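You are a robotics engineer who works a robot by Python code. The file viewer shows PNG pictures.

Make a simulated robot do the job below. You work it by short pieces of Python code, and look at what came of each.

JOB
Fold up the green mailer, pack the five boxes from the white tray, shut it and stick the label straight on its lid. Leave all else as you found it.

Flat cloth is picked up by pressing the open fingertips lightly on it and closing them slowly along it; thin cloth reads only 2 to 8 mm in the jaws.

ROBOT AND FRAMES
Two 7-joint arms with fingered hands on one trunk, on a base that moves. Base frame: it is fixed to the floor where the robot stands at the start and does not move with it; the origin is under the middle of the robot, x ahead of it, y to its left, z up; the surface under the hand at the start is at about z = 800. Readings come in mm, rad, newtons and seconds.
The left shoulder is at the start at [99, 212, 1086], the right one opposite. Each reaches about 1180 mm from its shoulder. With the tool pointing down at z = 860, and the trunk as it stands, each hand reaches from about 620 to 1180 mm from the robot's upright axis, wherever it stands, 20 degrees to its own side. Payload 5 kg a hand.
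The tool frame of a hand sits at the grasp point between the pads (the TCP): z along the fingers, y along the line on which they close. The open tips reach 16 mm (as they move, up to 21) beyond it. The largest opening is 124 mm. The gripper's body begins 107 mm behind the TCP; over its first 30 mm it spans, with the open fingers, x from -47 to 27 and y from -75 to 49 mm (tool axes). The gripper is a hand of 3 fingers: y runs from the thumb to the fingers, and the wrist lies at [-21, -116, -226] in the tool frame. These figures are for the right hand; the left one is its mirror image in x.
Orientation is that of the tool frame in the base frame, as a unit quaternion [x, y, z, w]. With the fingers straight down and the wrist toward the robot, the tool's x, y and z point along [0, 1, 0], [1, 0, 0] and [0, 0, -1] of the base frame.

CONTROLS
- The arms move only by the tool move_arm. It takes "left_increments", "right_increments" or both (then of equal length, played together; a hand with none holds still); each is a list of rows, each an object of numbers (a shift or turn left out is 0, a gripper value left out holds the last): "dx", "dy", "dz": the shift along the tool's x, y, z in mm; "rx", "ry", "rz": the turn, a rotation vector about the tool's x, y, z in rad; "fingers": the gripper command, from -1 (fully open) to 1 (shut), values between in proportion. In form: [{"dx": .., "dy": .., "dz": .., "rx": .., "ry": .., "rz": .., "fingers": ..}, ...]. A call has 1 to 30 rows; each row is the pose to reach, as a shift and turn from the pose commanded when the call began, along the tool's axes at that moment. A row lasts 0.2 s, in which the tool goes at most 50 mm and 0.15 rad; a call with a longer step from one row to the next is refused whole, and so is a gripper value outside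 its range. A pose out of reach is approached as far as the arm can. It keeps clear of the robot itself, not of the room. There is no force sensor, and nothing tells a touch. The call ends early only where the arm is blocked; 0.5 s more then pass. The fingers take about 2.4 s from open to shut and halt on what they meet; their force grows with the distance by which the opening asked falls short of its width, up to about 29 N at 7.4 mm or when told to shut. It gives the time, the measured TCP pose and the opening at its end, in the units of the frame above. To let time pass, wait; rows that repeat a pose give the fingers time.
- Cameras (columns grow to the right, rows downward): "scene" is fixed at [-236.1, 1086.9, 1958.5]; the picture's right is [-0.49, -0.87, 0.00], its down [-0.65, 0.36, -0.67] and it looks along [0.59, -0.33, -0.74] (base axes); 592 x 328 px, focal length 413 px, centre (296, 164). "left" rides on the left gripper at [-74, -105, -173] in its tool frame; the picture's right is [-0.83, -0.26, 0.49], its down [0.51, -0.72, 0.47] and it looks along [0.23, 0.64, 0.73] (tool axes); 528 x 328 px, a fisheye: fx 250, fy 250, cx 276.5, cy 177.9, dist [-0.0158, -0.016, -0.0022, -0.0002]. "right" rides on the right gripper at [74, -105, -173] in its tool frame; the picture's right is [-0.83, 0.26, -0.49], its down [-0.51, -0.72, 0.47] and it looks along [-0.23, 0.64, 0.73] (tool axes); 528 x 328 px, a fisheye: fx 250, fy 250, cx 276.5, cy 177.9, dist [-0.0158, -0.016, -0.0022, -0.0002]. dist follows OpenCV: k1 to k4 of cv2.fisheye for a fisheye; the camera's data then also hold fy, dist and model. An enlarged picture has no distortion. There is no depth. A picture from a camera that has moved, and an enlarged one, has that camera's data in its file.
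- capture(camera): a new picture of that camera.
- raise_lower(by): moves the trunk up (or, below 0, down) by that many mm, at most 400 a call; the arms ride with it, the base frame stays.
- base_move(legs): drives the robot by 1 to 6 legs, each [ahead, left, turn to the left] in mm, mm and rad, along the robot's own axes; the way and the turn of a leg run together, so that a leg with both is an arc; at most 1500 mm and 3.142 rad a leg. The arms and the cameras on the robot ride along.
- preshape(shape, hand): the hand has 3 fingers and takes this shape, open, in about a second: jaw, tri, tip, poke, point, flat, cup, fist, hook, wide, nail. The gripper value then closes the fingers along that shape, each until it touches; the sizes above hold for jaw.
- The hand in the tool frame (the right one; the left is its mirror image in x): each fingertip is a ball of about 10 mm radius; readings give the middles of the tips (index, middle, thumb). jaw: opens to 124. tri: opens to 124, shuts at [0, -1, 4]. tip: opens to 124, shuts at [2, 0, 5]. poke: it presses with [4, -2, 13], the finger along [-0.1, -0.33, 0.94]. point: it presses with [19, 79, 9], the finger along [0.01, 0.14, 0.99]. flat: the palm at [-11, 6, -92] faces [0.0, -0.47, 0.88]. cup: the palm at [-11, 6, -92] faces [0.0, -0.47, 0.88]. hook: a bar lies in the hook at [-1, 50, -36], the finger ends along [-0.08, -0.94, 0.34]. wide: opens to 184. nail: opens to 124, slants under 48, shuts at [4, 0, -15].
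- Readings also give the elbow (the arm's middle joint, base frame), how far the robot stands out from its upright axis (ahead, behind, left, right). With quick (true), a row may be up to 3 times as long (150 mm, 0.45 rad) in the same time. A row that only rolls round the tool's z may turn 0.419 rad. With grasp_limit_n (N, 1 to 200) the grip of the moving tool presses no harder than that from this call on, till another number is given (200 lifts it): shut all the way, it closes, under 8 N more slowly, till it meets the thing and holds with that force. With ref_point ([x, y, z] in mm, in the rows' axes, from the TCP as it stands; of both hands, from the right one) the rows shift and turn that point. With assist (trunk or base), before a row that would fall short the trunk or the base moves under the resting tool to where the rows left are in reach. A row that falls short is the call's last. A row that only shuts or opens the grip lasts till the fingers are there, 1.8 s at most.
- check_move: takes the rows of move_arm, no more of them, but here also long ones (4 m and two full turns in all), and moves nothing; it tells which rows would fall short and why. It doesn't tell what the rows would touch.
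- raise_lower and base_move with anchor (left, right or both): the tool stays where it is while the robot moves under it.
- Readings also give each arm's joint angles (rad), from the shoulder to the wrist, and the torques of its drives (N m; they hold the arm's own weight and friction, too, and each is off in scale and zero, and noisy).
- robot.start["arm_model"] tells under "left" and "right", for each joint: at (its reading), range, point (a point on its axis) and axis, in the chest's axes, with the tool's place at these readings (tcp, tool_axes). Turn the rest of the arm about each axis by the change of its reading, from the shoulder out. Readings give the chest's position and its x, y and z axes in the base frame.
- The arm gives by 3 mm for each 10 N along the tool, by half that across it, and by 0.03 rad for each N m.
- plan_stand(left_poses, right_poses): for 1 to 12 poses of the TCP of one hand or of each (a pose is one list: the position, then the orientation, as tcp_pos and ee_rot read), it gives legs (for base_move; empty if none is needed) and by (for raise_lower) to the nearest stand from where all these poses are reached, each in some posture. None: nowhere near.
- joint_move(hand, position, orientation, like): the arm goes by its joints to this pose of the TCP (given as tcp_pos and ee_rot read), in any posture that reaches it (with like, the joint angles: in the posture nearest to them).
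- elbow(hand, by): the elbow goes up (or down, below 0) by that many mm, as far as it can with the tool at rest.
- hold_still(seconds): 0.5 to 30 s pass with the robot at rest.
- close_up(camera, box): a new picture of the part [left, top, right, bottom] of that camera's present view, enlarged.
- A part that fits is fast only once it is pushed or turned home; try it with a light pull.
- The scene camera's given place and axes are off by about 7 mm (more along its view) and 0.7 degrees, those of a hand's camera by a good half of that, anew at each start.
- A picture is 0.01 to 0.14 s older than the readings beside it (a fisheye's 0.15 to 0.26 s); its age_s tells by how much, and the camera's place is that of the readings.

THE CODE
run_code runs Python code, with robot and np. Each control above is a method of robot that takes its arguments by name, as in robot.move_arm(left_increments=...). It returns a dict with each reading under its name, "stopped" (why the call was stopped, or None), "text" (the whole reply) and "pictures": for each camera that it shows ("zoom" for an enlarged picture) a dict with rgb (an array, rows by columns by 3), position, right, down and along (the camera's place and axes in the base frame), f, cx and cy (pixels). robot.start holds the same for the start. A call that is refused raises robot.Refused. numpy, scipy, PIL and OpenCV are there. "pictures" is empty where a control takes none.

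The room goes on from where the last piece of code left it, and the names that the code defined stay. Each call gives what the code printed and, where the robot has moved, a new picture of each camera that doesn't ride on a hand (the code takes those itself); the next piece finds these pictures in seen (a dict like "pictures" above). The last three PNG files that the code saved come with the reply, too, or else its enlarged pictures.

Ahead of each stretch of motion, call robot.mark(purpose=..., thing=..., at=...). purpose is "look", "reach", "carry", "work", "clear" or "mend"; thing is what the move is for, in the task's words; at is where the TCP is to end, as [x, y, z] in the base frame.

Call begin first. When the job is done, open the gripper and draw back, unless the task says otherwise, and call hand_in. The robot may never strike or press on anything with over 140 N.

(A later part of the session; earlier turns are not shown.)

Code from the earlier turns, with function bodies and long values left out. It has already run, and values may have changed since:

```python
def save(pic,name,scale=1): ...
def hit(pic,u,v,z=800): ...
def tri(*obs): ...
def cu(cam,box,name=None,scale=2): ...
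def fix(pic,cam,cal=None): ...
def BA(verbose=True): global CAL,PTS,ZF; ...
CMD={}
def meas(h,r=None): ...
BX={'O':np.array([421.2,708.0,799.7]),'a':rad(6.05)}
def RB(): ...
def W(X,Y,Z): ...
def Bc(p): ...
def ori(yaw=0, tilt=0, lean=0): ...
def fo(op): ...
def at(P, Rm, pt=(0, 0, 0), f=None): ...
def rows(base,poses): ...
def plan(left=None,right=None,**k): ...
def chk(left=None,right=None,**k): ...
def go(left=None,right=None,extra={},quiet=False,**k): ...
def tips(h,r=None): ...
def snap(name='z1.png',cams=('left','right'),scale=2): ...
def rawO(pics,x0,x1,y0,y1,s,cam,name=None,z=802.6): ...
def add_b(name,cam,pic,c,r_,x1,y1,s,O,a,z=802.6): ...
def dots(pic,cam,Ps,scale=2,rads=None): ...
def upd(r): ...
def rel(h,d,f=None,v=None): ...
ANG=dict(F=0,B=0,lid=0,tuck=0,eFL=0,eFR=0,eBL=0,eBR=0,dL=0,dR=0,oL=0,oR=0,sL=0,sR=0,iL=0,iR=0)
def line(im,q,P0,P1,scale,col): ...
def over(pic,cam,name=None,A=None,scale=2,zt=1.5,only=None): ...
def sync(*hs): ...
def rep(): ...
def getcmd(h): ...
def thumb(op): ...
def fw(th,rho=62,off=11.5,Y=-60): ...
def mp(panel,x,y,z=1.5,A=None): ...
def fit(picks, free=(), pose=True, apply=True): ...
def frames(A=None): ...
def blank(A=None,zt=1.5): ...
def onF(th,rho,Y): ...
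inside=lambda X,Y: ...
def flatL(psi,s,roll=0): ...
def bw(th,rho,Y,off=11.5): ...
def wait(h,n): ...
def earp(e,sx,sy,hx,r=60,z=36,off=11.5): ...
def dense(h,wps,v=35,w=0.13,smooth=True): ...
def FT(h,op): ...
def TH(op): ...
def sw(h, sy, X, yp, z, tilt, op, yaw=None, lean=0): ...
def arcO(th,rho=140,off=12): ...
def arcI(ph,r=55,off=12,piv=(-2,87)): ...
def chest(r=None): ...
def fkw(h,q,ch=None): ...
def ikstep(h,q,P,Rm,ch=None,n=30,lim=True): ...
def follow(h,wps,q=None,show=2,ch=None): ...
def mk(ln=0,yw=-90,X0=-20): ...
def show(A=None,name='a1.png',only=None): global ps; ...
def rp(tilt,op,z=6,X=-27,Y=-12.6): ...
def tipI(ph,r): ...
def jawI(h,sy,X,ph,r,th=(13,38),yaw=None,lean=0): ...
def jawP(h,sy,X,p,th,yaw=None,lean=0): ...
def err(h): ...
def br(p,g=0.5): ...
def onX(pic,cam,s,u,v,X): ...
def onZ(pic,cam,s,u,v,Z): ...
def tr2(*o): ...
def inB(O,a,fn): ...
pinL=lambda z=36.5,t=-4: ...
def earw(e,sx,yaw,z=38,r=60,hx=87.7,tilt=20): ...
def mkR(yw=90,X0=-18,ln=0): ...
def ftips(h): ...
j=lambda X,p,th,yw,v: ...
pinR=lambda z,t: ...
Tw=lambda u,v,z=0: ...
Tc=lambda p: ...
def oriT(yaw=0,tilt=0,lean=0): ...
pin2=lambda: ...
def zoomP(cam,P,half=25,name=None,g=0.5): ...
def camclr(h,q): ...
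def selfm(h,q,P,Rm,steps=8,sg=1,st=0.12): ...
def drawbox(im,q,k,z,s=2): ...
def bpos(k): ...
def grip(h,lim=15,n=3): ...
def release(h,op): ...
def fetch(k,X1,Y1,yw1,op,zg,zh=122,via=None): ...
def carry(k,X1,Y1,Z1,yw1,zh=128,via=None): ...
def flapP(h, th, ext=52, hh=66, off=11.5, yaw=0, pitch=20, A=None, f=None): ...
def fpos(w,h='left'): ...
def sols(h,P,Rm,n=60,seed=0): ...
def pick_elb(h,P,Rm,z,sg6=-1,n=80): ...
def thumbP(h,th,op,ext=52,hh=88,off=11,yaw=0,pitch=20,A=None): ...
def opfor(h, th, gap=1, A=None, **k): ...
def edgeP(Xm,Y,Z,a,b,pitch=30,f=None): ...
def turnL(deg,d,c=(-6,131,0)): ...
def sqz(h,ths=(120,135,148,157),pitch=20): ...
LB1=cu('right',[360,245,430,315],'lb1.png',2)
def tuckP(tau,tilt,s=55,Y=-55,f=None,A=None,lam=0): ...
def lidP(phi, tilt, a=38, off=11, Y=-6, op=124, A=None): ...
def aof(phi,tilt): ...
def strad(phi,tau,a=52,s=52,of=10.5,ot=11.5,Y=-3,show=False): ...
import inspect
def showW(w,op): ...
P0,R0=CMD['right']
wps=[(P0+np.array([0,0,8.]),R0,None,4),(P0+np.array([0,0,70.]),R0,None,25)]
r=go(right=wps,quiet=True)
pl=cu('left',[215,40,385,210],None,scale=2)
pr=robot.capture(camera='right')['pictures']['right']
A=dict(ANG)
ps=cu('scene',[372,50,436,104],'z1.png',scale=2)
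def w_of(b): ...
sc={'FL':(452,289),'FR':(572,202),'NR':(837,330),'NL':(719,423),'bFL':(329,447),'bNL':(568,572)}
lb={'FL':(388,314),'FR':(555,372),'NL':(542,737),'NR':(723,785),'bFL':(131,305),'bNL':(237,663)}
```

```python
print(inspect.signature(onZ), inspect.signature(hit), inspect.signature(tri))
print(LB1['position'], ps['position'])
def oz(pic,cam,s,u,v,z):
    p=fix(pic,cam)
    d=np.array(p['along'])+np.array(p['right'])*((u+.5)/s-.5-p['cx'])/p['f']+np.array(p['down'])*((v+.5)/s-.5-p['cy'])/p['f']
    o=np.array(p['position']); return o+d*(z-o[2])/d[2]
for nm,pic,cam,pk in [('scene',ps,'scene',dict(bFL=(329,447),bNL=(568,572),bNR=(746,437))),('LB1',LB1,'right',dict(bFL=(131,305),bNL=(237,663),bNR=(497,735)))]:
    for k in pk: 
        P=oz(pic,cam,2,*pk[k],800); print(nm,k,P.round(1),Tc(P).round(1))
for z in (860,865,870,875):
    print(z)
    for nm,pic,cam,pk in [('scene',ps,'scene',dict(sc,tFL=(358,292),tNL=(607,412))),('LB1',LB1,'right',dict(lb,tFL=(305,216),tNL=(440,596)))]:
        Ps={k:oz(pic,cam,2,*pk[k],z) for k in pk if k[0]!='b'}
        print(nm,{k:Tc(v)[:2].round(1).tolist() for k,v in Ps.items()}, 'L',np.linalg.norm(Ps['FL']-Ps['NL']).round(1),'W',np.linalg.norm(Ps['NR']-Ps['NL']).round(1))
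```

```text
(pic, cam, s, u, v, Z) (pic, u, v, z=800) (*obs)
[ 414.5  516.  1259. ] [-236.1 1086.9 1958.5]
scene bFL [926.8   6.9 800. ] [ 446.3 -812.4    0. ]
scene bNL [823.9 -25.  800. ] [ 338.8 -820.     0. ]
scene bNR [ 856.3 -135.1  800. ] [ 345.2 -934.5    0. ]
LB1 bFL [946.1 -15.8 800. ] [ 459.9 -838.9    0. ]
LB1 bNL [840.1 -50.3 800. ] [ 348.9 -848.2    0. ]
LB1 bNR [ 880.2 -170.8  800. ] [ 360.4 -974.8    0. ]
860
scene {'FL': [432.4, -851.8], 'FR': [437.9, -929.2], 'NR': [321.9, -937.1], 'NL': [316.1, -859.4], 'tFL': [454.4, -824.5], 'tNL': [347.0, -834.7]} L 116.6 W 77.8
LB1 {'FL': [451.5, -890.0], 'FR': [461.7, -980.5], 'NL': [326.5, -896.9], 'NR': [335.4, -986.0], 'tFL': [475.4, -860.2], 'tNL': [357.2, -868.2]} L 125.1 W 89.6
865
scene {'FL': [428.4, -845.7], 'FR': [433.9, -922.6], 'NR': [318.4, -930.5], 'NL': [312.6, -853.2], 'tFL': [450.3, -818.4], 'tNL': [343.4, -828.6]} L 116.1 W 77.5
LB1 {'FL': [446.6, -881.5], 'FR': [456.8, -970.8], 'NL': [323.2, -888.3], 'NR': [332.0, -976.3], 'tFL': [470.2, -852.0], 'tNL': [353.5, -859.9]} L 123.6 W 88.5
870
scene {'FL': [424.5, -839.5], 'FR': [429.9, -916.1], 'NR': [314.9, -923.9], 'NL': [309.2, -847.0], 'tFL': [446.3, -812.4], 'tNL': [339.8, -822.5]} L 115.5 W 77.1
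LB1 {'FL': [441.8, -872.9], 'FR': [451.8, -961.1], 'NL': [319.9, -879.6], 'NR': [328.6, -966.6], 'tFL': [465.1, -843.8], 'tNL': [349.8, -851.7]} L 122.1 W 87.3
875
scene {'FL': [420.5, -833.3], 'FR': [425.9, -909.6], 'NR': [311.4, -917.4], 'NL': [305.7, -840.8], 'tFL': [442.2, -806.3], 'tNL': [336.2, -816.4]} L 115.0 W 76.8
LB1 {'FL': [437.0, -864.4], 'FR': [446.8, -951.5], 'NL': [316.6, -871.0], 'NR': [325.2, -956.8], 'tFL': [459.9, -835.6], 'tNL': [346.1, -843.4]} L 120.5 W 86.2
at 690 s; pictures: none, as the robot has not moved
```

```python
am=robot.start['arm_model']['right']
print([ (j['range']) for j in am['joints']] if 'joints' in am else am)
print(r.keys())
for k in r:
    if k not in('text','pictures'): print(k,r[k])
print(ori(0,60))
```

```text
{'at': [1.84411, 0.16493, -1.02416, 1.90538, 0.62692, -2.0101, 1.21964], 'range': [[-1.15192, 2.96706], [-0.40143, 2.56563], [-2.56563, 2.56563], [0.03491, 2.51327], [-2.86234, 2.86234], [-2.00713, 2.00713], [-3.00197, 3.00197]], 'point': [[20.0, -128.0, 0.0], [20.0, -211.7, 0.0], [156.3, -235.3, 38.2], [474.2, -260.0, 146.7], [461.6, -135.6, 221.6], [366.4, 119.7, 348.1], [419.1, 119.7, 332.1]], 'axis': [[0.0, -1.0, 0.0], [0.27, 0.0, -0.9629], [0.9498, -0.1642, 0.2663], [-0.3128, -0.5127, 0.7995], [-0.3168, 0.8499, 0.4211], [0.272, -0.3439, 0.8988], [0.9571, 0.0, -0.2897]], 'slides': [False, False, False, False, False, False, False], 'tcp': [593.0, 141.0, 234.3], 'tool_axes': [[0.0, 1.0, -0.0001], [0.8074, 0.0, 0.59], [0.59, -0.0001, -0.8074]]}
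dict_keys(['stopped', 'text', 'time_s', 'left_tcp_pos', 'left_ee_rot', 'left_opening', 'left_shape', 'left_fingertips', 'left_joint angles', 'left_joint torques', 'left_elbow', 'right_tcp_pos', 'right_ee_rot', 'right_opening', 'right_shape', 'right_fingertips', 'right_joint angles', 'right_joint torques', 'right_elbow', "right joints allow a turn about the tool's z of", 'trunk travel left (down, up)', 'robot x, y, heading', 'stands out', 'chest position', 'chest axes', 'pictures'])
stopped None
time_s 690.0
left_tcp_pos [425.5, 698.4, 862.1]
left_ee_rot [0.966, 0.112, 0.034, 0.232]
left_opening 124.5
left_shape wide
left_fingertips [[-7.7, 70.2, 3.9], [15.7, 72.2, 5.3], [0.2, -73.2, 1.9]]
left_joint angles [0.806, 0.901, -0.182, 1.553, 2.012, -1.452, -1.335]
left_joint torques [18.04, 24.1, 7.81, 5.43, -2.57, -0.09, -0.26]
left_elbow [-39.8, 866.0, 957.4]
right_tcp_pos [388.6, 488.8, 963.2]
right_ee_rot [0.637, 0.769, 0.035, 0.027]
right_opening 65.3
right_shape jaw
right_fingertips [[9.2, 41.7, 5.0], [-16.0, 43.3, 5.6], [0.4, -43.0, 4.9]]
right_joint angles [1.868, 0.276, -1.532, 2.131, 0.679, -1.772, 1.672]
right_joint torques [38.39, -5.27, 16.63, 0.74, -1.27, 0.21, 0.72]
right_elbow [401.7, 23.0, 1143.0]
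right joints allow a turn about the tool's z of [1.222, -4.538]
trunk travel left (down, up) [-427.0, 137.0]
robot x, y, heading [-169.4, 260.2, 0.123]
stands out [694.0, 262.0, 689.0, 381.0]
chest position [-115.6, 268.6, 1240.1]
chest axes [[0.8789, 0.1086, -0.4646], [-0.1224, 0.9925, 0.0005], [0.4611, 0.0564, 0.8855]]
[[-0.2  0.5  0.9]
 [ 1.   0.1  0.2]
 [ 0.   0.9 -0.5]]
at 690 s; pictures: none, as the robot has not moved
```

```python
Pg=Tw(322,-908,72); print(Pg)
def lst(P,Rm,h='right'):
    S=sols(h,P,Rm,n=80)
    out=[]
    for s in S:
        q=s if isinstance(s,np.ndarray) else s[0]
        out.append(q)
    return S
S=sols('right',Pg,ori(6.3,60),n=60); print(type(S),len(S)); print(S[:3])
print(fkw('right',np.array(r['right_joint angles'])))
```

```text
[ 827.6 -114.6  872. ]
<class 'list'> 32
[(array([-379., -490.,   38.]), array([ 1. ,  0.3,  0.4,  1.2,  1.6, -0.7, -1.4]), np.float64(0.6695630175656)), (array([-384., -499.,   39.]), array([ 0.9,  0.3,  0.4,  1.2,  1.6, -0.6, -1.4]), np.float64(0.6933532109575498)), (array([-398., -523.,   42.]), array([ 0.9,  0.4,  0.3,  1.2,  1.7, -0.6, -1.4]), np.float64(0.754997726829443))]
(array([389.8, 488.8, 962.5]), array([[-0.2,  1. ,  0.1],
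       [ 1. ,  0.2,  0. ],
       [ 0. ,  0.1, -1. ]]), array([[ -82.4,  143.7, 1230.7],
       [ -72.1,   60.7, 1230.7],
       [  67.3,   38.4, 1205.1],
       [ 398.4,   22.1, 1145.1],
       [ 376.5,  166.1, 1151.4],
       [ 260.9,  442.2, 1176.9],
       [ 297.1,  449.1, 1136. ]]), array([[ 0.1, -1. , -0. ],
       [-0.2, -0. , -1. ],
       [ 1. , -0.2, -0.2],
       [ 0.2, -0. ,  1. ],
       [-0.4,  0.9,  0.1],
       [ 0.7,  0.2,  0.7],
       [ 0.7,  0.1, -0.7]]))
at 690 s; pictures: none, as the robot has not moved
```

```python
def show(P,Rm,h='right',n=60,step=2):
    S=sols(h,P,Rm,n=n)
    for e,q,m in S[::step]:
        p,R_,pts,ax=fkw(h,q)
        print(np.round(q,2).tolist(),'m%.2f'%m,'elb',Tc(pts[3]).round().tolist(),'w5',Tc(pts[5]).round().tolist(),'w6',Tc(pts[6]).round().tolist(),'cam',np.round(camclr(h,q)))
print('pick'); show(Pg,ori(6.3,60))
print('place'); show(W(-45,-17.5,110),ori(0,60))
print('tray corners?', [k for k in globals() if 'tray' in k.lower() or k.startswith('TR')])
```

```text
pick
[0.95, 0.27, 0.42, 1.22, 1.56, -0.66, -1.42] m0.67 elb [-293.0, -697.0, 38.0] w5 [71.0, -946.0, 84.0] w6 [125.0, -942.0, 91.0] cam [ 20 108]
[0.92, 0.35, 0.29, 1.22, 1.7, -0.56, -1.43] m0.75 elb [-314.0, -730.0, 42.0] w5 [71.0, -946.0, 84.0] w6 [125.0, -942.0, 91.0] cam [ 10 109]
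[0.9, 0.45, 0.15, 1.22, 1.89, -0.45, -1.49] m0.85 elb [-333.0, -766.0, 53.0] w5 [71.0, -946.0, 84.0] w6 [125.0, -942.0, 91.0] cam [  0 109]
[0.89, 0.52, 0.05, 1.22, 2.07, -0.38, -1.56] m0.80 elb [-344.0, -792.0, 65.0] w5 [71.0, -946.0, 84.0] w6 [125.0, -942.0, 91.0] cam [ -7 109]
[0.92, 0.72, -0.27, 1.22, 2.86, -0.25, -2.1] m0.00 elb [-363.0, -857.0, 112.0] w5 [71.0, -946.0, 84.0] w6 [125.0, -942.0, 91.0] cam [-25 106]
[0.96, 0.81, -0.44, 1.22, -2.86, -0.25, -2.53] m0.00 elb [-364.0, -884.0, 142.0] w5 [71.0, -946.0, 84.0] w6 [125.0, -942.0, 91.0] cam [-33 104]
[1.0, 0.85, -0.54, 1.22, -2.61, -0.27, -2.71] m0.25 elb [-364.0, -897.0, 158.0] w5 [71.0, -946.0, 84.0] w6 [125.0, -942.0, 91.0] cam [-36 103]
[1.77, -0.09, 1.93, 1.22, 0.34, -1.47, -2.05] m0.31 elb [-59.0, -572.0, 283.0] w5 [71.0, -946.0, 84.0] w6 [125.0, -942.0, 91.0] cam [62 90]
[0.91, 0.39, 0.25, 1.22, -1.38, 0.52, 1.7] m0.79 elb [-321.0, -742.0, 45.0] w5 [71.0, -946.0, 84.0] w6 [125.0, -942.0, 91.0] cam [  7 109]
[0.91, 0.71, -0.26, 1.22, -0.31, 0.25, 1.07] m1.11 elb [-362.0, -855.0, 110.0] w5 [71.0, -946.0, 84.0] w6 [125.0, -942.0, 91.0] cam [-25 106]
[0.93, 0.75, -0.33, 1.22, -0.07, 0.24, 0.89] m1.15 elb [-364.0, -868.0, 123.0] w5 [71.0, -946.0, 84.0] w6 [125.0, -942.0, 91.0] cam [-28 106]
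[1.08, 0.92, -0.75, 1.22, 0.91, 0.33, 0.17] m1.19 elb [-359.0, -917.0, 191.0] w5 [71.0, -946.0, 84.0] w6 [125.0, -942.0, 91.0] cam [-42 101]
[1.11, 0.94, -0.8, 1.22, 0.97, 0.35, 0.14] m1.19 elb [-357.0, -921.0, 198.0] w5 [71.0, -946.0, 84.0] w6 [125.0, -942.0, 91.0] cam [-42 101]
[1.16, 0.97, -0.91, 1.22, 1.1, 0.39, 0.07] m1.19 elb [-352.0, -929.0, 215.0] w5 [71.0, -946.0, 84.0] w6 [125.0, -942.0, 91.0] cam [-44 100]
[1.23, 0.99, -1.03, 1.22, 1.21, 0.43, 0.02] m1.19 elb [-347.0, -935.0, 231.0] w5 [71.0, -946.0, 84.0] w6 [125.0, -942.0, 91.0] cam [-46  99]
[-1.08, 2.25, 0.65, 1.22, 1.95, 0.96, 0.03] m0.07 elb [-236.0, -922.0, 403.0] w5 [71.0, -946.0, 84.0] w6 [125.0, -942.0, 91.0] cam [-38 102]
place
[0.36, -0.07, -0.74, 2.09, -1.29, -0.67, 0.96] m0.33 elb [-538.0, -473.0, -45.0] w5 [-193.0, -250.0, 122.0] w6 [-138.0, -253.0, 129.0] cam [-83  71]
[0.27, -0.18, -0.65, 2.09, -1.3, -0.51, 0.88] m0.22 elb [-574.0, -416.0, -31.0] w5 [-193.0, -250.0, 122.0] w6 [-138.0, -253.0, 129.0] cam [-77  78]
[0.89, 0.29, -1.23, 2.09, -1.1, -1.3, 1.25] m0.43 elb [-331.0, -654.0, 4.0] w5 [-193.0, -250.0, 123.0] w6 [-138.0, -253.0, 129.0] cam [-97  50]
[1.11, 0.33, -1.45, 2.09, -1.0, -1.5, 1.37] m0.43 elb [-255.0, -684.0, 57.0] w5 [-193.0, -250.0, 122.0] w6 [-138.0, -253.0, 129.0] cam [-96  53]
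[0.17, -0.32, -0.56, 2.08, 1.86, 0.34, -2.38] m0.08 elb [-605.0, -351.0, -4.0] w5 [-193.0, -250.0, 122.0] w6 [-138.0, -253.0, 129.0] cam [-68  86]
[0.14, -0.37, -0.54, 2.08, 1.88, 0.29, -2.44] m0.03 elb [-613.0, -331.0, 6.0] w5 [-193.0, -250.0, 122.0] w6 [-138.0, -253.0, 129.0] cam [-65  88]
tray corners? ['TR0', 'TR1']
at 690 s; pictures: none, as the robot has not moved
```

```python
from PIL import Image, ImageDraw
pw=cu('scene',[350,70,510,200],None,scale=2)
im=Image.fromarray(pw['rgb']).resize((pw['rgb'].shape[1]*2,pw['rgb'].shape[0]*2),Image.LANCZOS); d=ImageDraw.Draw(im)
q=np.array(r['right_joint angles']); p,R_,pts,ax=fkw('right',q)
pf=fix(pw,'scene')
def pj(P,pf=pf,s=2):
    v=np.array(P)-np.array(pf['position']); z=v@np.array(pf['along'])
    return ((pf['cx']+pf['f']*(v@np.array(pf['right']))/z+.5)*s,(pf['cy']+pf['f']*(v@np.array(pf['down']))/z+.5)*s)
for i,c in zip((3,4,5,6),('red','yellow','cyan','lime')):
    d.line([pj(pts[i]-ax[i]*50),pj(pts[i]+ax[i]*50)],fill=c,width=2)
    x,y=pj(pts[i]); d.ellipse([x-3,y-3,x+3,y+3],fill=c)
x,y=pj(pts[5]); z=(pts[5]-pf['position'])@np.array(pf['along']); rr=50*pf['f']/z*2
d.ellipse([x-rr,y-rr,x+rr,y+rr],outline='white'); rr*=1.5; d.ellipse([x-rr,y-rr,x+rr,y+rr],outline='white')
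im.save('z1.png')
```

```text
at 690 s; pictures: z1.png
```

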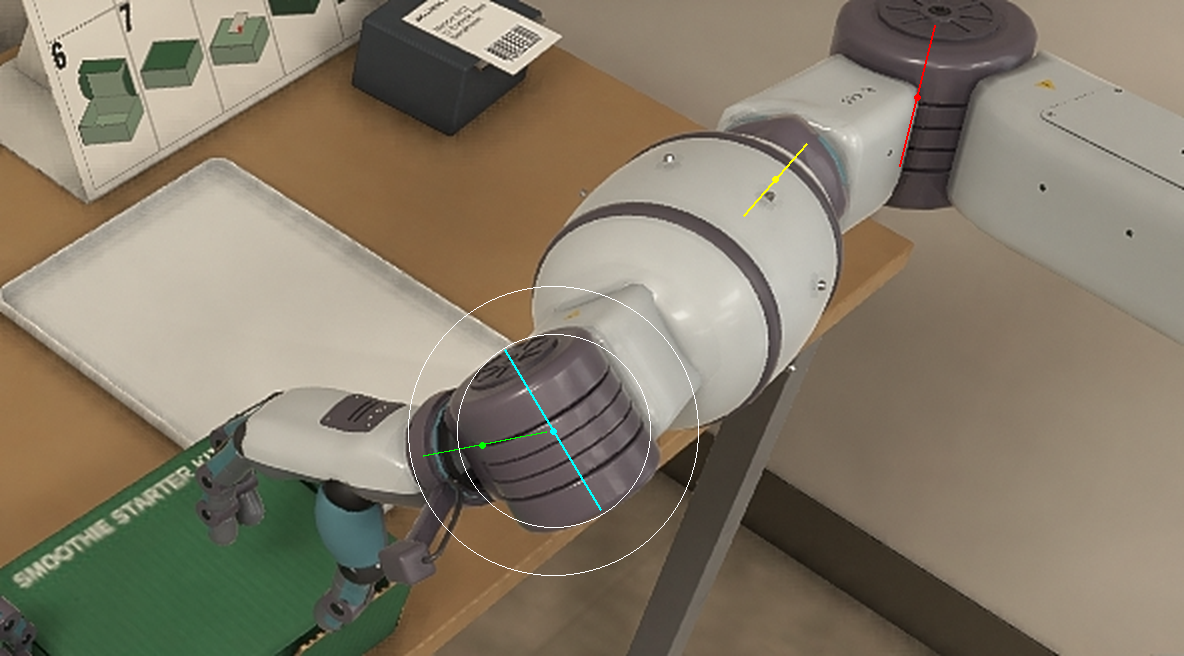

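```python
Rg=ori(6.3,58)
LE=Tw(312,-905,72)   # label's near edge middle (first guess)
ax_=RB@np.array([np.cos(np.radians(6.3)),np.sin(np.radians(6.3)),0]) if not callable(RB) else None
print(type(RB))
fw=Rg[:,2].copy(); fw[2]=0; fw/=np.linalg.norm(fw); print(fw)
Pv=LE-fw*140+np.array([0,0,115.])
P1=CMD['right'][0]+np.array([0,0,25.])
mid=(P1+Pv)/2+np.array([0,0,25.])
wr=[(mid,ori(3,30),fo(50)),(Pv,Rg,fo(38))]
qe=follow('right',wr,show=3)
p,R_,pts,ax=fkw('right',qe); print([Tc(x).round() for x in pts[3:]],camclr('right',qe))
print(chk(right=wr)['text'])
Pg=LE+fw*12
qe2=follow('right',wr+[(LE-fw*50,Rg,None),(Pg,Rg,None)],show=100)
p,R_,pts,ax=fkw('right',qe2); print([Tc(x).round() for x in pts[3:]],camclr('right',qe2))
```

```text
<class 'function'>
[1.  0.3 0. ]
1 [ 1.9  0.3 -1.5  2.2  0.7 -1.8  1.6] 0.0 elb [-160. -494.  353.]
4 [ 1.9  0.6 -1.6  2.3  0.5 -1.6  1.6] 0.0 elb [-210. -598.  371.]
7 [ 1.9  0.8 -1.6  2.4  0.4 -1.4  1.5] 0.0 elb [-289. -691.  381.]
10 [ 1.9  1.1 -1.6  2.4  0.3 -1.2  1.5] 0.0 elb [-386. -759.  387.]
13 [ 1.8  1.3 -1.6  2.3  0.1 -0.9  1.5] 0.0 elb [-476. -795.  391.]
16 [ 1.7  1.4 -1.6  2.1 -0.3 -0.6  1.8] 0.0 elb [-535. -808.  396.]
19 [ 1.6  1.5 -1.5  1.9 -0.9 -0.5  2.4] 0.0 elb [-557. -810.  394.]
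21 [ 1.5  1.4 -1.5  1.8 -1.4 -0.5  2.8] 0.0 elb [-552. -809.  385.]
[array([ -481., -1008.,   385.]), array([ -348., -1014.,   325.]), array([ -78., -952.,  208.]), array([ -24., -948.,  213.])] (-60, 91)
21 rows: every row is in reach
right fingertips at the last pose, as now bent (base frame): [[706.0, -138.0, 1020.0], [713.0, -162.0, 1021.0], [664.0, -160.0, 948.0]]
every row is in reach
right fingertips at the last pose, as now bent (base frame): [[706.0, -138.0, 1020.0], [713.0, -162.0, 1021.0], [664.0, -160.0, 948.0]]
1 [ 1.9  0.3 -1.5  2.2  0.7 -1.8  1.6] 0.0 elb [-160. -494.  353.]
27 [ 1.6  1.  -1.6  1.2 -1.6 -0.6  3. ] 0.062 elb [-391. -744.  302.]
[array([-317., -950.,  302.]), array([-191., -972.,  233.]), array([  73., -942.,   93.]), array([ 128., -938.,   98.])] (-53, 96)
at 690 s; pictures: scene
```

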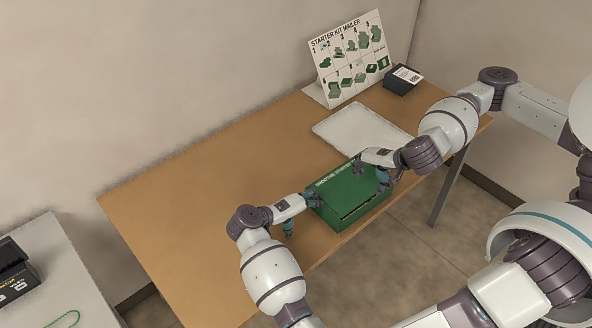

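```python
from scipy.spatial.transform import Rotation as Rot
def longchk(h,wps):
    P0,R0=CMD[h]; rows=[]
    for w in wps:
        d=R0.T@(w[0]-P0); rv=Rot.from_matrix(R0.T@w[1]).as_rotvec()
        rows.append(dict(dx=float(d[0]),dy=float(d[1]),dz=float(d[2]),rx=float(rv[0]),ry=float(rv[1]),rz=float(rv[2])))
    return robot.check_move(**{h+'_increments':rows})['text']
Rp=ori(0,58); up=np.array([0,0,1.])
full=wr+[(LE-fw*50,Rg),(Pg,Rg),(Pg+fw*25,Rg),(Pg+up*60-fw*40,Rg),(W(20,-300,220),ori(3,58)),(W(-35,-17,180),Rp),(W(-45,-17,105),Rp),(W(-110,-17,115),Rp)]
print(longchk('right',full))
full=[(w[0],w[1],None) for w in full]
qe=follow('right',full,show=5)
```

```text
every row is in reach
right fingertips at the last pose, as now bent (base frame): [[381.0, 478.0, 948.0], [386.0, 454.0, 949.0], [338.0, 461.0, 877.0]]
1 [ 1.9  0.3 -1.5  2.2  0.7 -1.8  1.6] 0.0 elb [-161. -494.  354.]
6 [ 1.9  0.8 -1.6  2.4  0.5 -1.5  1.5] 0.0 elb [-262. -665.  379.]
11 [ 1.9  1.2 -1.6  2.4  0.2 -1.1  1.5] 0.0 elb [-425. -777.  389.]
16 [ 1.7  1.5 -1.6  2.1 -0.4 -0.5  1.9] 0.0 elb [-569. -812.  407.]
21 [ 1.6  1.4 -1.5  1.7 -1.4 -0.5  2.8] 0.0 elb [-545. -808.  385.]
26 [ 1.5  1.1 -1.6  1.3 -1.6 -0.6  3. ] 0.023 elb [-414. -756.  307.]
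31 [ 1.6  1.2 -1.6  1.5 -1.4 -0.5  2.9] 0.0 elb [-460. -784.  347.]
36 [ 1.6  1.3 -1.6  2.  -0.9 -0.7  2.2] 0.0 elb [-504. -799.  370.]
41 [ 1.6  1.1 -1.6  2.3 -0.6 -1.1  1.8] 0.0 elb [-421. -766.  334.]
46 [ 1.6  0.7 -1.6  2.3 -0.6 -1.6  1.6] 0.0 elb [-272. -626.  248.]
51 [ 1.5  0.3 -1.7  2.2 -0.7 -1.8  1.5] 0.0 elb [-218. -476.  187.]
55 [ 1.4  0.3 -1.8  2.2 -0.9 -1.9  1.5] 0.0 elb [-248. -466.  140.]
at 690 s; pictures: scene
```

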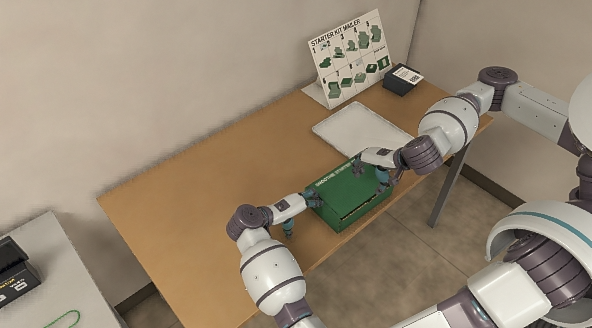

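```python
PL,RL=CMD['left']
fL=lambda op: 1-op/92
wl=[(PL+up*12,RL,None,2.5),(PL+up*70,RL,None,20),(W(35,150,175),ori(-90,8),fL(30),15)]
print(follow('left',wl,show=100))
print(chk(left=wl,right=wr)['text'])
robot.mark(purpose='reach',thing='label on the dispenser',at=[float(x) for x in Pv])
r=go(left=wl,right=wr)
snap('z1.png')
```

```text
1 [ 0.8  0.9 -0.2  1.6  2.  -1.4 -1.3] 0.0 elb [-425.  451.  158.]
15 [ 1.2  0.9 -0.4  1.7  1.8 -1.6 -1. ] 0.0 elb [-330.  439.  219.]
[ 1.2  0.9 -0.4  1.7  1.8 -1.6 -1. ]
21 rows: every row is in reach
left fingertips at the last pose, as now bent (base frame): [[474.0, 584.0, 981.0], [498.0, 588.0, 980.0], [456.0, 726.0, 963.0]]
right fingertips at the last pose, as now bent (base frame): [[706.0, -138.0, 1020.0], [713.0, -162.0, 1021.0], [664.0, -160.0, 948.0]]
every row is in reach
left fingertips at the last pose, as now bent (base frame): [[474.0, 584.0, 981.0], [498.0, 588.0, 980.0], [456.0, 726.0, 963.0]]
right fingertips at the last pose, as now bent (base frame): [[706.0, -138.0, 1020.0], [713.0, -162.0, 1021.0], [664.0, -160.0, 948.0]]
t 695.3
left B [ 34.4 150.  173.9] err [-0.8 -0.2 -1.5] [ 0.  -0.3 -0.1] open 27.3 q [1.19, 0.9, -0.42, 1.68, 1.78, -1.58, -0.98] elb [-329.  439.  217.]
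right B [  97.9 -688.4  188.4] err [ 1.8 -3.1  1.3] [ 0.1 -0.   0.3] open 38.1 q [1.56, 1.44, -1.5, 1.74, -1.41, -0.52, 2.86] elb [-547. -809.  385.]
drift {'left': array([0.3, 0.2, 0.4]), 'right': array([-0.3,  0.5,  0.1])}
at 695 s; pictures: scene, z1.png
```

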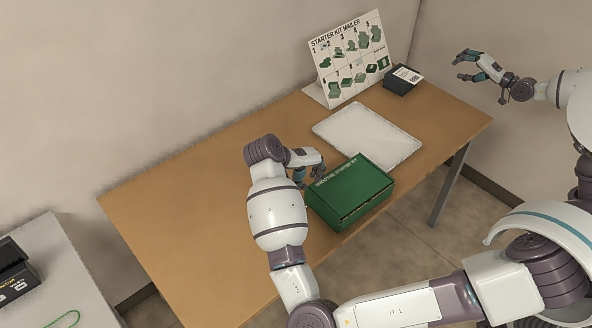

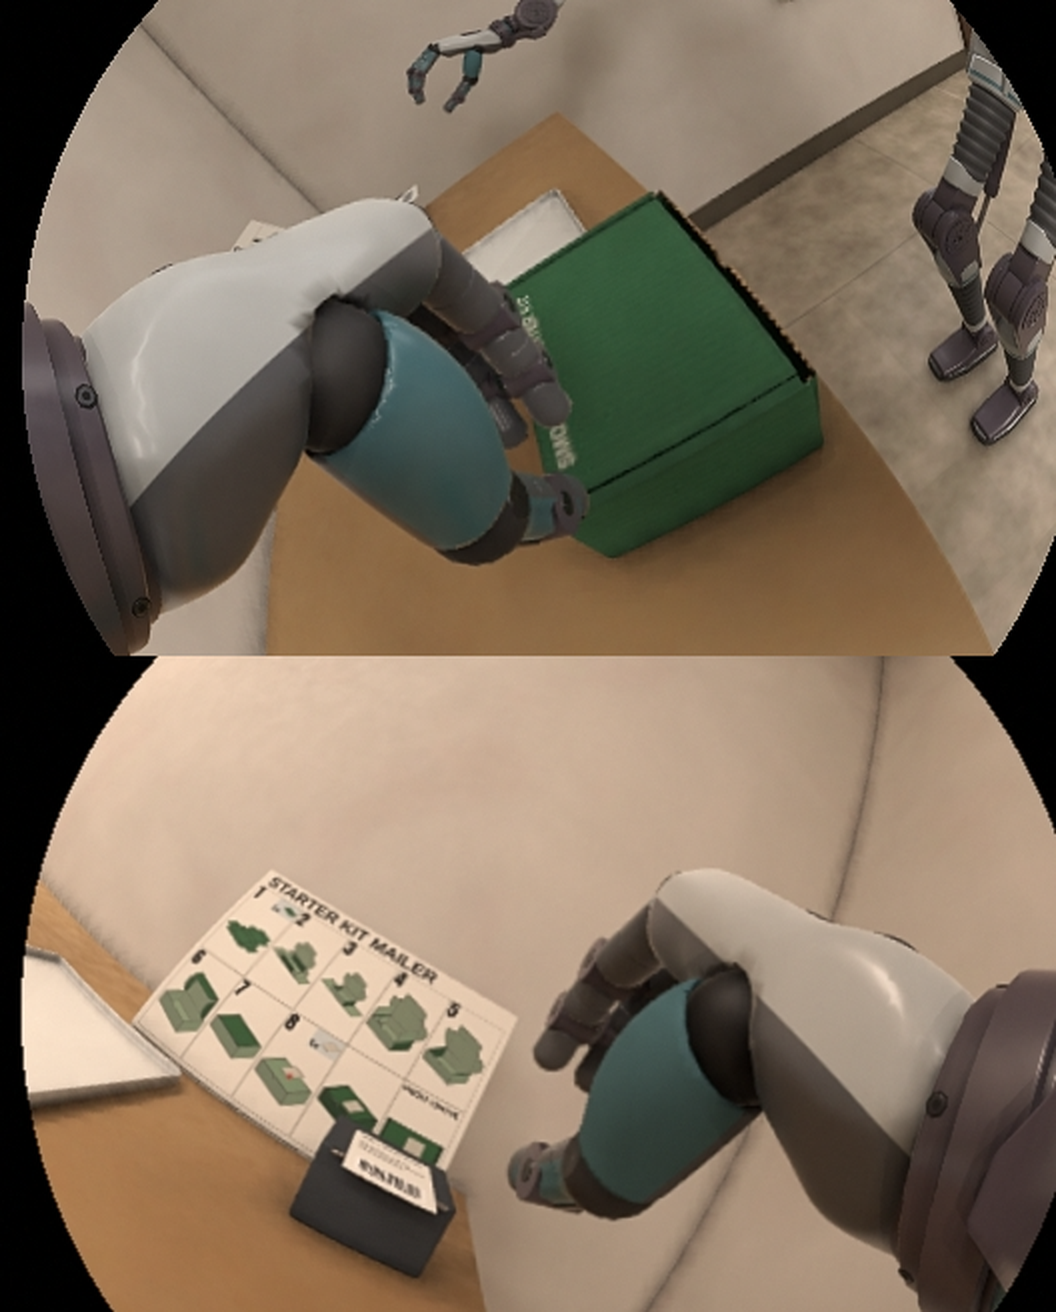

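```python
LB2=cu('right',[140,222,236,318],'z1.png',scale=2)
PM1=cu('left',[240,80,430,290],'z2.png',scale=2)
PS1=cu('scene',[290,140,410,240],'z3.png',scale=2)
```

```text
at 695 s; pictures: z1.png, z2.png, z3.png
```

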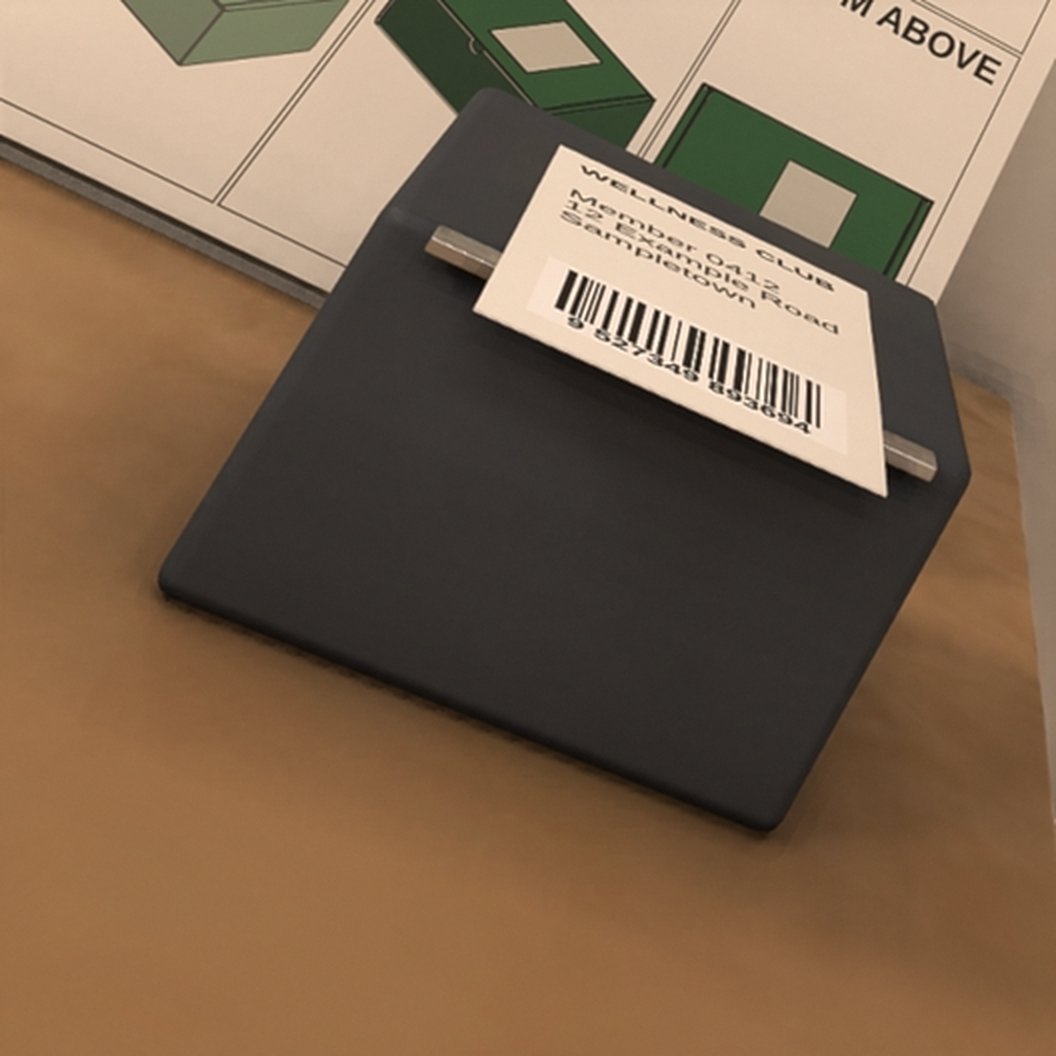

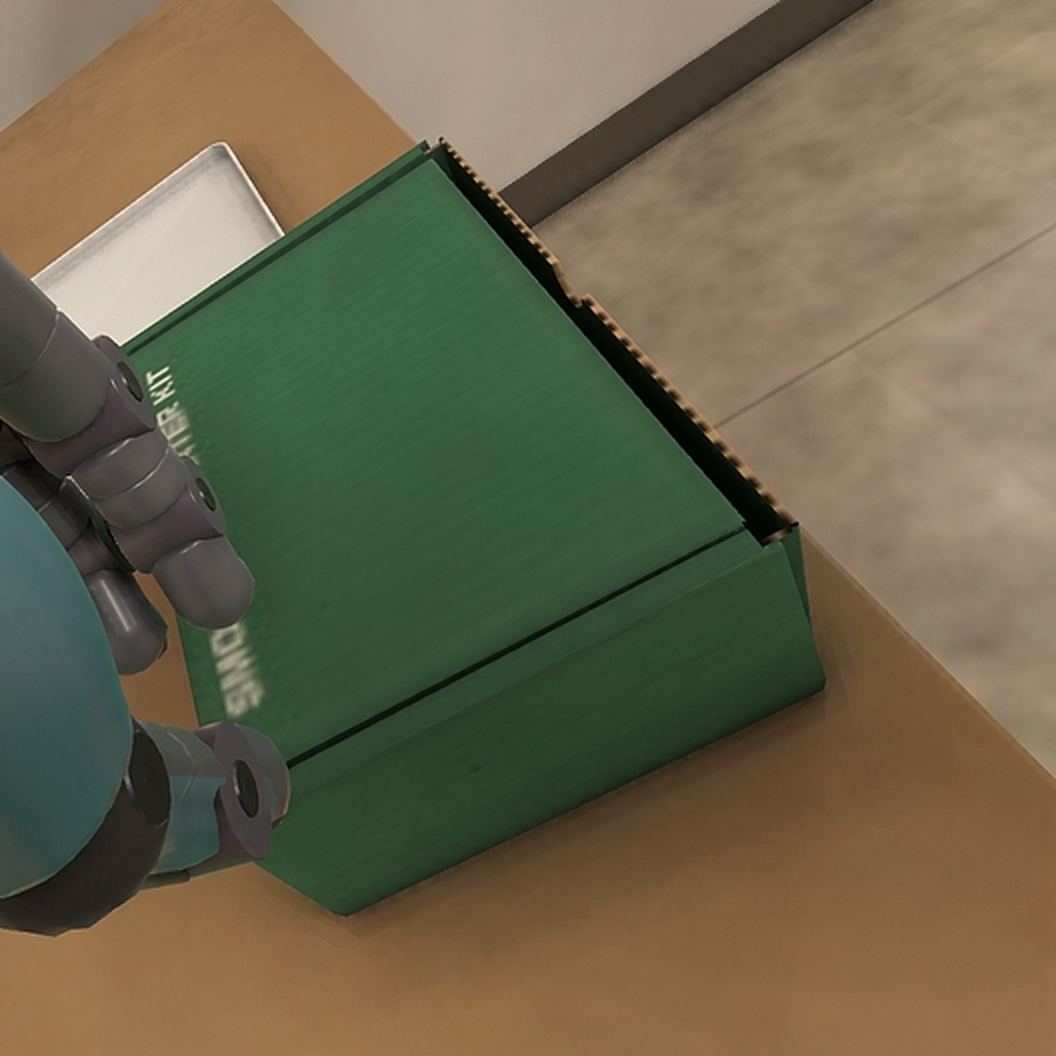

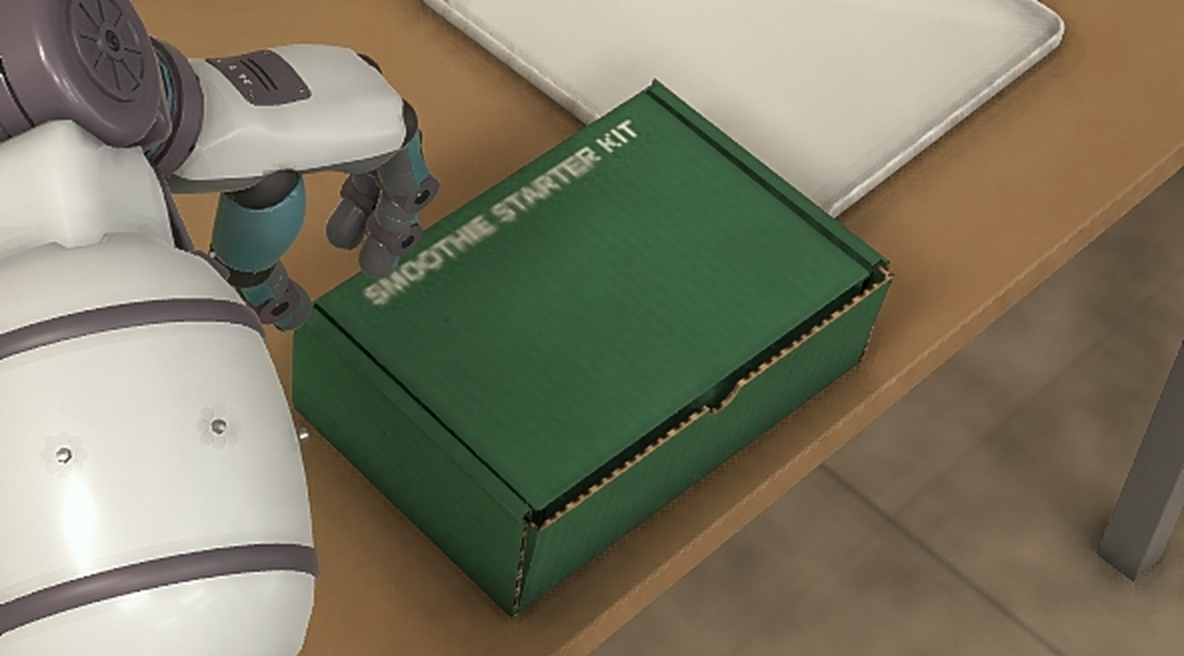

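```python
l2={'FL':(561,146),'FR':(866,290),'NR':(887,496),'NL':(473,309),'bNL':(160,592),'bNR':(772,830),'barL':(424,250),'barR':(932,478)}
lb.update(bNR=(497,735),barL=(470,631),barR=(706,698)); sc.update(barL=(639,415),barR=(795,296),bNR=(746,437))
res={}
for k in l2:
    o=tr2((LB2,'right',2,*l2[k]),(LB1,'right',2,*lb[k])); o2=tr2((LB2,'right',2,*l2[k]),(ps,'scene',2,*sc[k]))
    res[k]=W(*o[0])
    print(k,Tc(W(*o[0])).round(1),o[1].round(1),Tc(W(*o2[0])).round(1),o2[1].round(1))
for k in ('bNL','bNR'): print(k,Tc(oz(LB2,'right',2,*l2[k],800)))
for z in (868,872,876,880):
    Ps={k:oz(LB2,'right',2,*l2[k],z) for k in ('FL','FR','NR','NL')}
    a=(Ps['FL']+Ps['FR']-Ps['NL']-Ps['NR'])/2; b=(Ps['FL']-Ps['FR']+Ps['NL']-Ps['NR'])/2
    print(z,{k:Tc(v)[:2].round(1).tolist() for k,v in Ps.items()},np.linalg.norm(a).round(1),np.linalg.norm(b).round(1),np.degrees(np.arctan2(a[1],a[0])).round(1),(np.degrees(np.arctan2(b[1],b[0]))-90).round(1))
```

```text
FL [ 418.9 -832.8   85.2] [7.5 7.5] [ 418.2 -829.8   78.1] [0.2 0.2]
FR [ 424.9 -908.7   87.2] [9. 9.] [ 423.1 -905.1   78.8] [0.3 0.3]
NR [ 310.7 -917.8   85.7] [8.5 8.5] [ 309.9 -914.6   77.4] [0.3 0.3]
NL [ 304.1 -841.2   84.4] [7.2 7.2] [ 304.3 -838.2   77.2] [0.1 0.1]
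bNL [ 334.1 -819.7   12.2] [7.6 7.6] [ 336.7 -816.2    3.2] [0.1 0.1]
bNR [ 343.2 -935.    14.4] [8.7 8.7] [ 343.7 -931.7    3.9] [1.4 1.4]
barL [ 327.5 -827.6   81.9] [7.3 7.3] [ 328.1 -824.5   74.5] [0.2 0.2]
barR [ 335.8 -927.8   84.5] [9.2 9.2] [ 334.7 -924.2   75.2] [0.8 0.8]
bNL [ 342.9 -815.5    0. ]
bNR [ 354.6 -934.4    0. ]
868 {'FL': [459.7, -827.4], 'FR': [468.9, -909.9], 'NR': [339.8, -919.6], 'NL': [332.6, -836.7]} 128.4 83.1 17.5 18.9
872 {'FL': [443.5, -828.3], 'FR': [452.4, -908.3], 'NR': [327.5, -917.6], 'NL': [320.5, -837.4]} 124.3 80.4 17.5 18.9
876 {'FL': [427.3, -829.3], 'FR': [435.9, -906.6], 'NR': [315.1, -915.6], 'NL': [308.4, -838.1]} 120.1 77.8 17.5 18.9
880 {'FL': [411.1, -830.3], 'FR': [419.4, -904.9], 'NR': [302.8, -913.6], 'NL': [296.3, -838.8]} 116.0 75.1 17.5 18.9
at 695 s; pictures: none, as the robot has not moved
```

```python
LE=Tw(307.1,-876.4,77.0)
yawL=17.5-np.degrees(BX['a']); Rg=ori(yawL,58)
fw=np.array([np.cos(np.radians(17.5)),np.sin(np.radians(17.5)),0]); lf=np.array([-fw[1],fw[0],0])
pp=np.array([-2,0,4.])
wr=[at(LE-fw*75+up*25,Rg,pp,None)+(30,),at(LE-fw*25,Rg,pp,None)+(15,)]
print(chk(right=wr)['text'])
robot.mark(purpose='reach',thing='label on the dispenser',at=[float(x) for x in wr[-1][0]])
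r=go(right=wr)
snap('z1.png')
```

```text
45 rows: right hand would fall short: row 16, 17, 18, 19, 20, 21, 22, 23, 24, 25, 26, 27, 28, 29, 30 (row 16: the arm is stretched; short by 25.0 mm and 0.0 rad; no clear posture reaches the last pose from here; it does with the base 600.0 mm ahead and 0.0 to the left; with assist the robot looks for a place from which the rows are in reach)
right fingertips at the last pose, as now bent (base frame): [[1261.0, 568.0, 1700.0], [1268.0, 545.0, 1700.0], [1233.0, 550.0, 1651.0]]
right hand would fall short: row 16, 17, 18, 19, 20, 21, 22, 23, 24, 25, 26, 27, 28, 29, 30 (row 16: the arm is stretched; short by 25.0 mm and 0.0 rad; no clear posture reaches the last pose from here; it does with the base 600.0 mm ahead and 0.0 to the left; with assist the robot looks for a place from which the rows are in reach)
right fingertips at the last pose, as now bent (base frame): [[1261.0, 568.0, 1700.0], [1268.0, 545.0, 1700.0], [1233.0, 550.0, 1651.0]]
t 702.9
left B [ 35.2 151.1 173.3] err [-0.1  0.9 -2.1] [ 0.  -0.3 -0.1] open 28.0 q [1.19, 0.9, -0.42, 1.67, 1.78, -1.58, -0.99] elb [-330.  439.  220.]
right B [ 485.4 -266.6  782.8] err [ 0.9  2.2 -0.6] [ 0.2 -0.1 -0.1] open 38.1 q [2.5, 0.04, -1.78, 0.26, 1.7, -0.3, 0.16] elb [-171. -348.  628.]
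drift {'left': array([0., 0., 0.]), 'right': array([-293.9, -175.7,  -95.7])}
at 703 s; pictures: scene, z1.png
```

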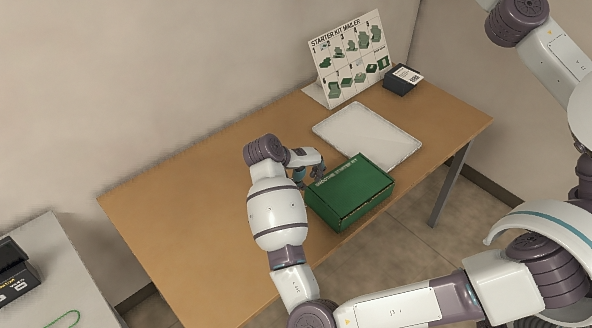

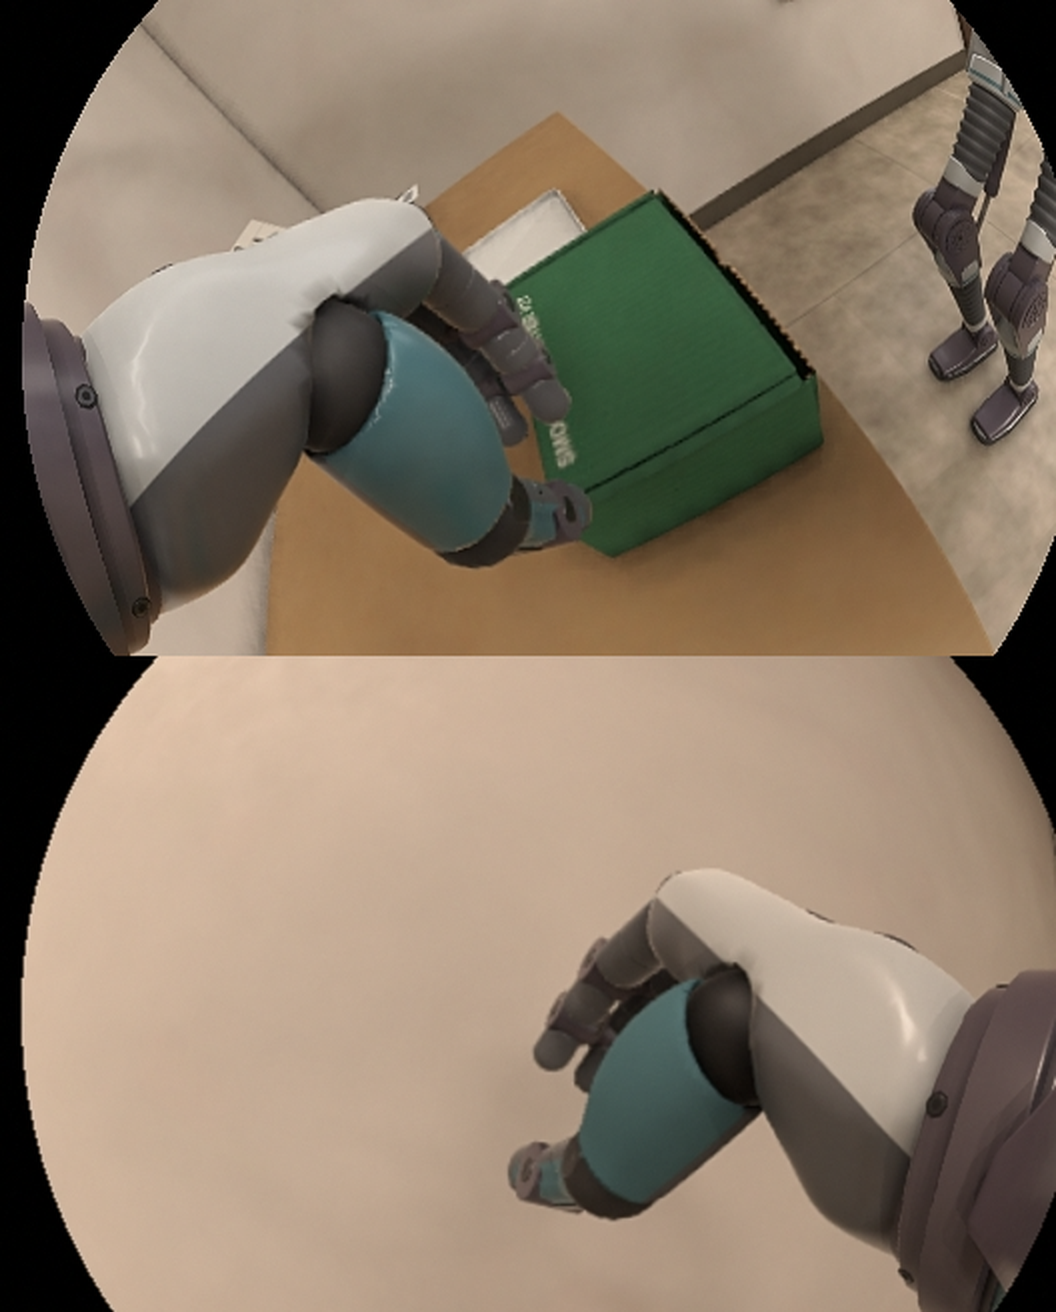

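```python
print(r['stopped']); print(r['text'][:600])
print(Tc(np.array(r['right_tcp_pos'])), CMD['right'][0], r['right_joint torques'], r['chest position'])
def atw(P,R,pt,f=None,v=None):
    w=(np.array(P,float)-R@np.array(pt,float),R,f)
    return w+(v,) if v else w
wr=[atw(LE-fw*170+up*160,Rg,pp),atw(LE-fw*75+up*25,Rg,pp,None,30),atw(LE-fw*25,Rg,pp,None,15)]
qe=follow('right',wr,show=3)
print(longchk('right',wr))
print(longchk('right',wr+[atw(LE+fw*20,Rg,pp),atw(LE+up*80-fw*30,Rg,pp),(W(20,-300,220),ori(3,58)),(W(-35,-17,180),Rp),(W(-45,-17,105),Rp),(W(-110,-17,115),Rp)]))
```

```text
None
time_s: 702.9
left_tcp_pos: [468.8, 656.5, 973.3]
left_ee_rot: [0.993, 0.091, 0.009, 0.069]
left_opening: 28.0
left_shape: wide
left_fingertips: [[-8.5, 25.4, 5.1], [15.4, 24.6, 4.9], [0.1, -25.2, 4.7]]
left_joint angles: [1.192, 0.901, -0.417, 1.674, 1.775, -1.581, -0.988]
left_joint torques: [34.16, 17.41, 15.2, 7.41, 1.05, 0.62, -0.21]
left_elbow: [57.3, 872.0, 1019.9]
right_tcp_pos: [988.4, 329.0, 1582.8]
right_ee_rot: [0.52, 0.703, 0.391, 0.287]
right_opening: 38.1
right_shape: jaw
right_fingertips: [[9.0, 28.9, 5.1], [-15.3, 28.5, 5.5], [0.2, -30.0, 3.6]]
right_joint angles: [2.498, 0.04
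[ 579.8 -512.9  782.8] [ 987.9  326.7 1583.4] [55.12, -3.63, 5.97, -5.5, 0.36, 1.96, 0.75] [-116.3, 268.3, 1242.1]
1 [ 2.7  0.3 -2.1  0.8  1.1 -0.2  1.1] 0.0 elb [-218. -457.  685.]
4 [ 2.7  0.6 -2.   1.3  0.5 -0.4  1.4] 0.0 elb [-289. -616.  657.]
7 [ 2.7  0.9 -1.9  1.6  0.4 -0.5  1.5] 0.0 elb [-359. -705.  610.]
10 [ 2.6  1.1 -1.9  1.8  0.3 -0.5  1.5] 0.0 elb [-426. -761.  558.]
13 [ 2.6  1.3 -1.9  1.9  0.2 -0.4  1.5] 0.0 elb [-487. -793.  508.]
16 [ 2.5  1.4 -1.9  2.   0.  -0.4  1.6] 0.0 elb [-540. -809.  467.]
19 [ 2.4  1.5 -1.9  2.  -0.2 -0.3  1.8] 0.0 elb [-579. -814.  441.]
22 [ 2.3  1.6 -1.9  2.  -0.7 -0.3  2.2] 0.0 elb [-602. -815.  429.]
25 [ 2.2  1.6 -2.   2.  -1.  -0.4  2.5] 0.0 elb [-607. -815.  423.]
28 [ 2.2  1.6 -2.   1.9 -1.2 -0.5  2.7] 0.0 elb [-595. -814.  421.]
31 [ 2.1  1.4 -2.1  1.8 -1.3 -0.6  2.8] 0.0 elb [-544. -810.  417.]
34 [ 2.   1.3 -2.1  1.6 -1.3 -0.8  2.9] 0.0 elb [-463. -792.  403.]
37 [ 1.9  1.1 -2.1  1.5 -1.3 -0.8  2.9] 0.0 elb [-416. -773.  390.]
40 [ 1.9  1.1 -2.1  1.4 -1.3 -0.8  3. ] 0.0 elb [-385. -757.  380.]
every row is in reach
right fingertips at the last pose, as now bent (base frame): [[795.0, -79.0, 901.0], [802.0, -102.0, 901.0], [767.0, -98.0, 851.0]]
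every row is in reach
right fingertips at the last pose, as now bent (base frame): [[375.0, 477.0, 936.0], [380.0, 453.0, 936.0], [345.0, 462.0, 887.0]]
at 703 s; pictures: scene
```

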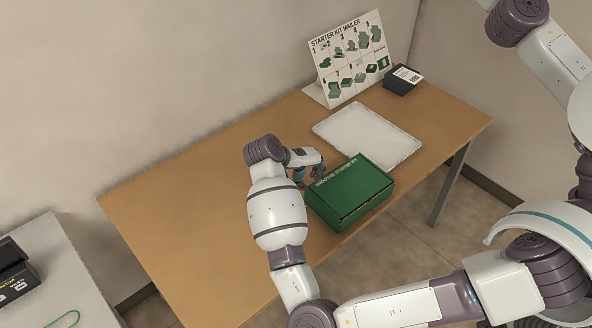

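```python
def safe(**k):
    import io,contextlib
    with contextlib.redirect_stdout(io.StringIO()):
        t=chk(**{h:k[h] for h in ('left','right') if h in k})['text']
    assert t.startswith('every row is in reach'),t
    return go(**k)
wr=[atw(LE-fw*120+up*120,Rg,pp),atw(LE-fw*70+up*22,Rg,pp,None,30),atw(LE-fw*25,Rg,pp,None,15)]
print([Tc(w[0]).round() for w in wr])
robot.mark(purpose='mend',thing='label on the dispenser',at=[float(x) for x in wr[-1][0]])
r=safe(right=wr)
snap('z1.png')
```

```text
[array([ 184., -884.,  199.]), array([ 234., -880.,  101.]), array([ 279., -877.,   79.])]
t 711.6
left B [ 34.5 150.2 173.5] err [-0.8  0.  -1.9] [ 0.  -0.3 -0.1] open 28.0 q [1.2, 0.9, -0.42, 1.68, 1.78, -1.58, -0.98] elb [-331.  439.  217.]
right B [ 200.2 -643.    77.4] err [-1.3  0.8 -1.7] [-0.3  0.1 -0.1] open 38.1 q [1.62, 1.13, -1.7, 1.43, -1.43, -0.64, 2.91] elb [-420. -763.  330.]
drift {'left': array([0., 0., 0.]), 'right': array([ 0.7, -0.3, -0. ])}
at 712 s; pictures: scene, z1.png
```

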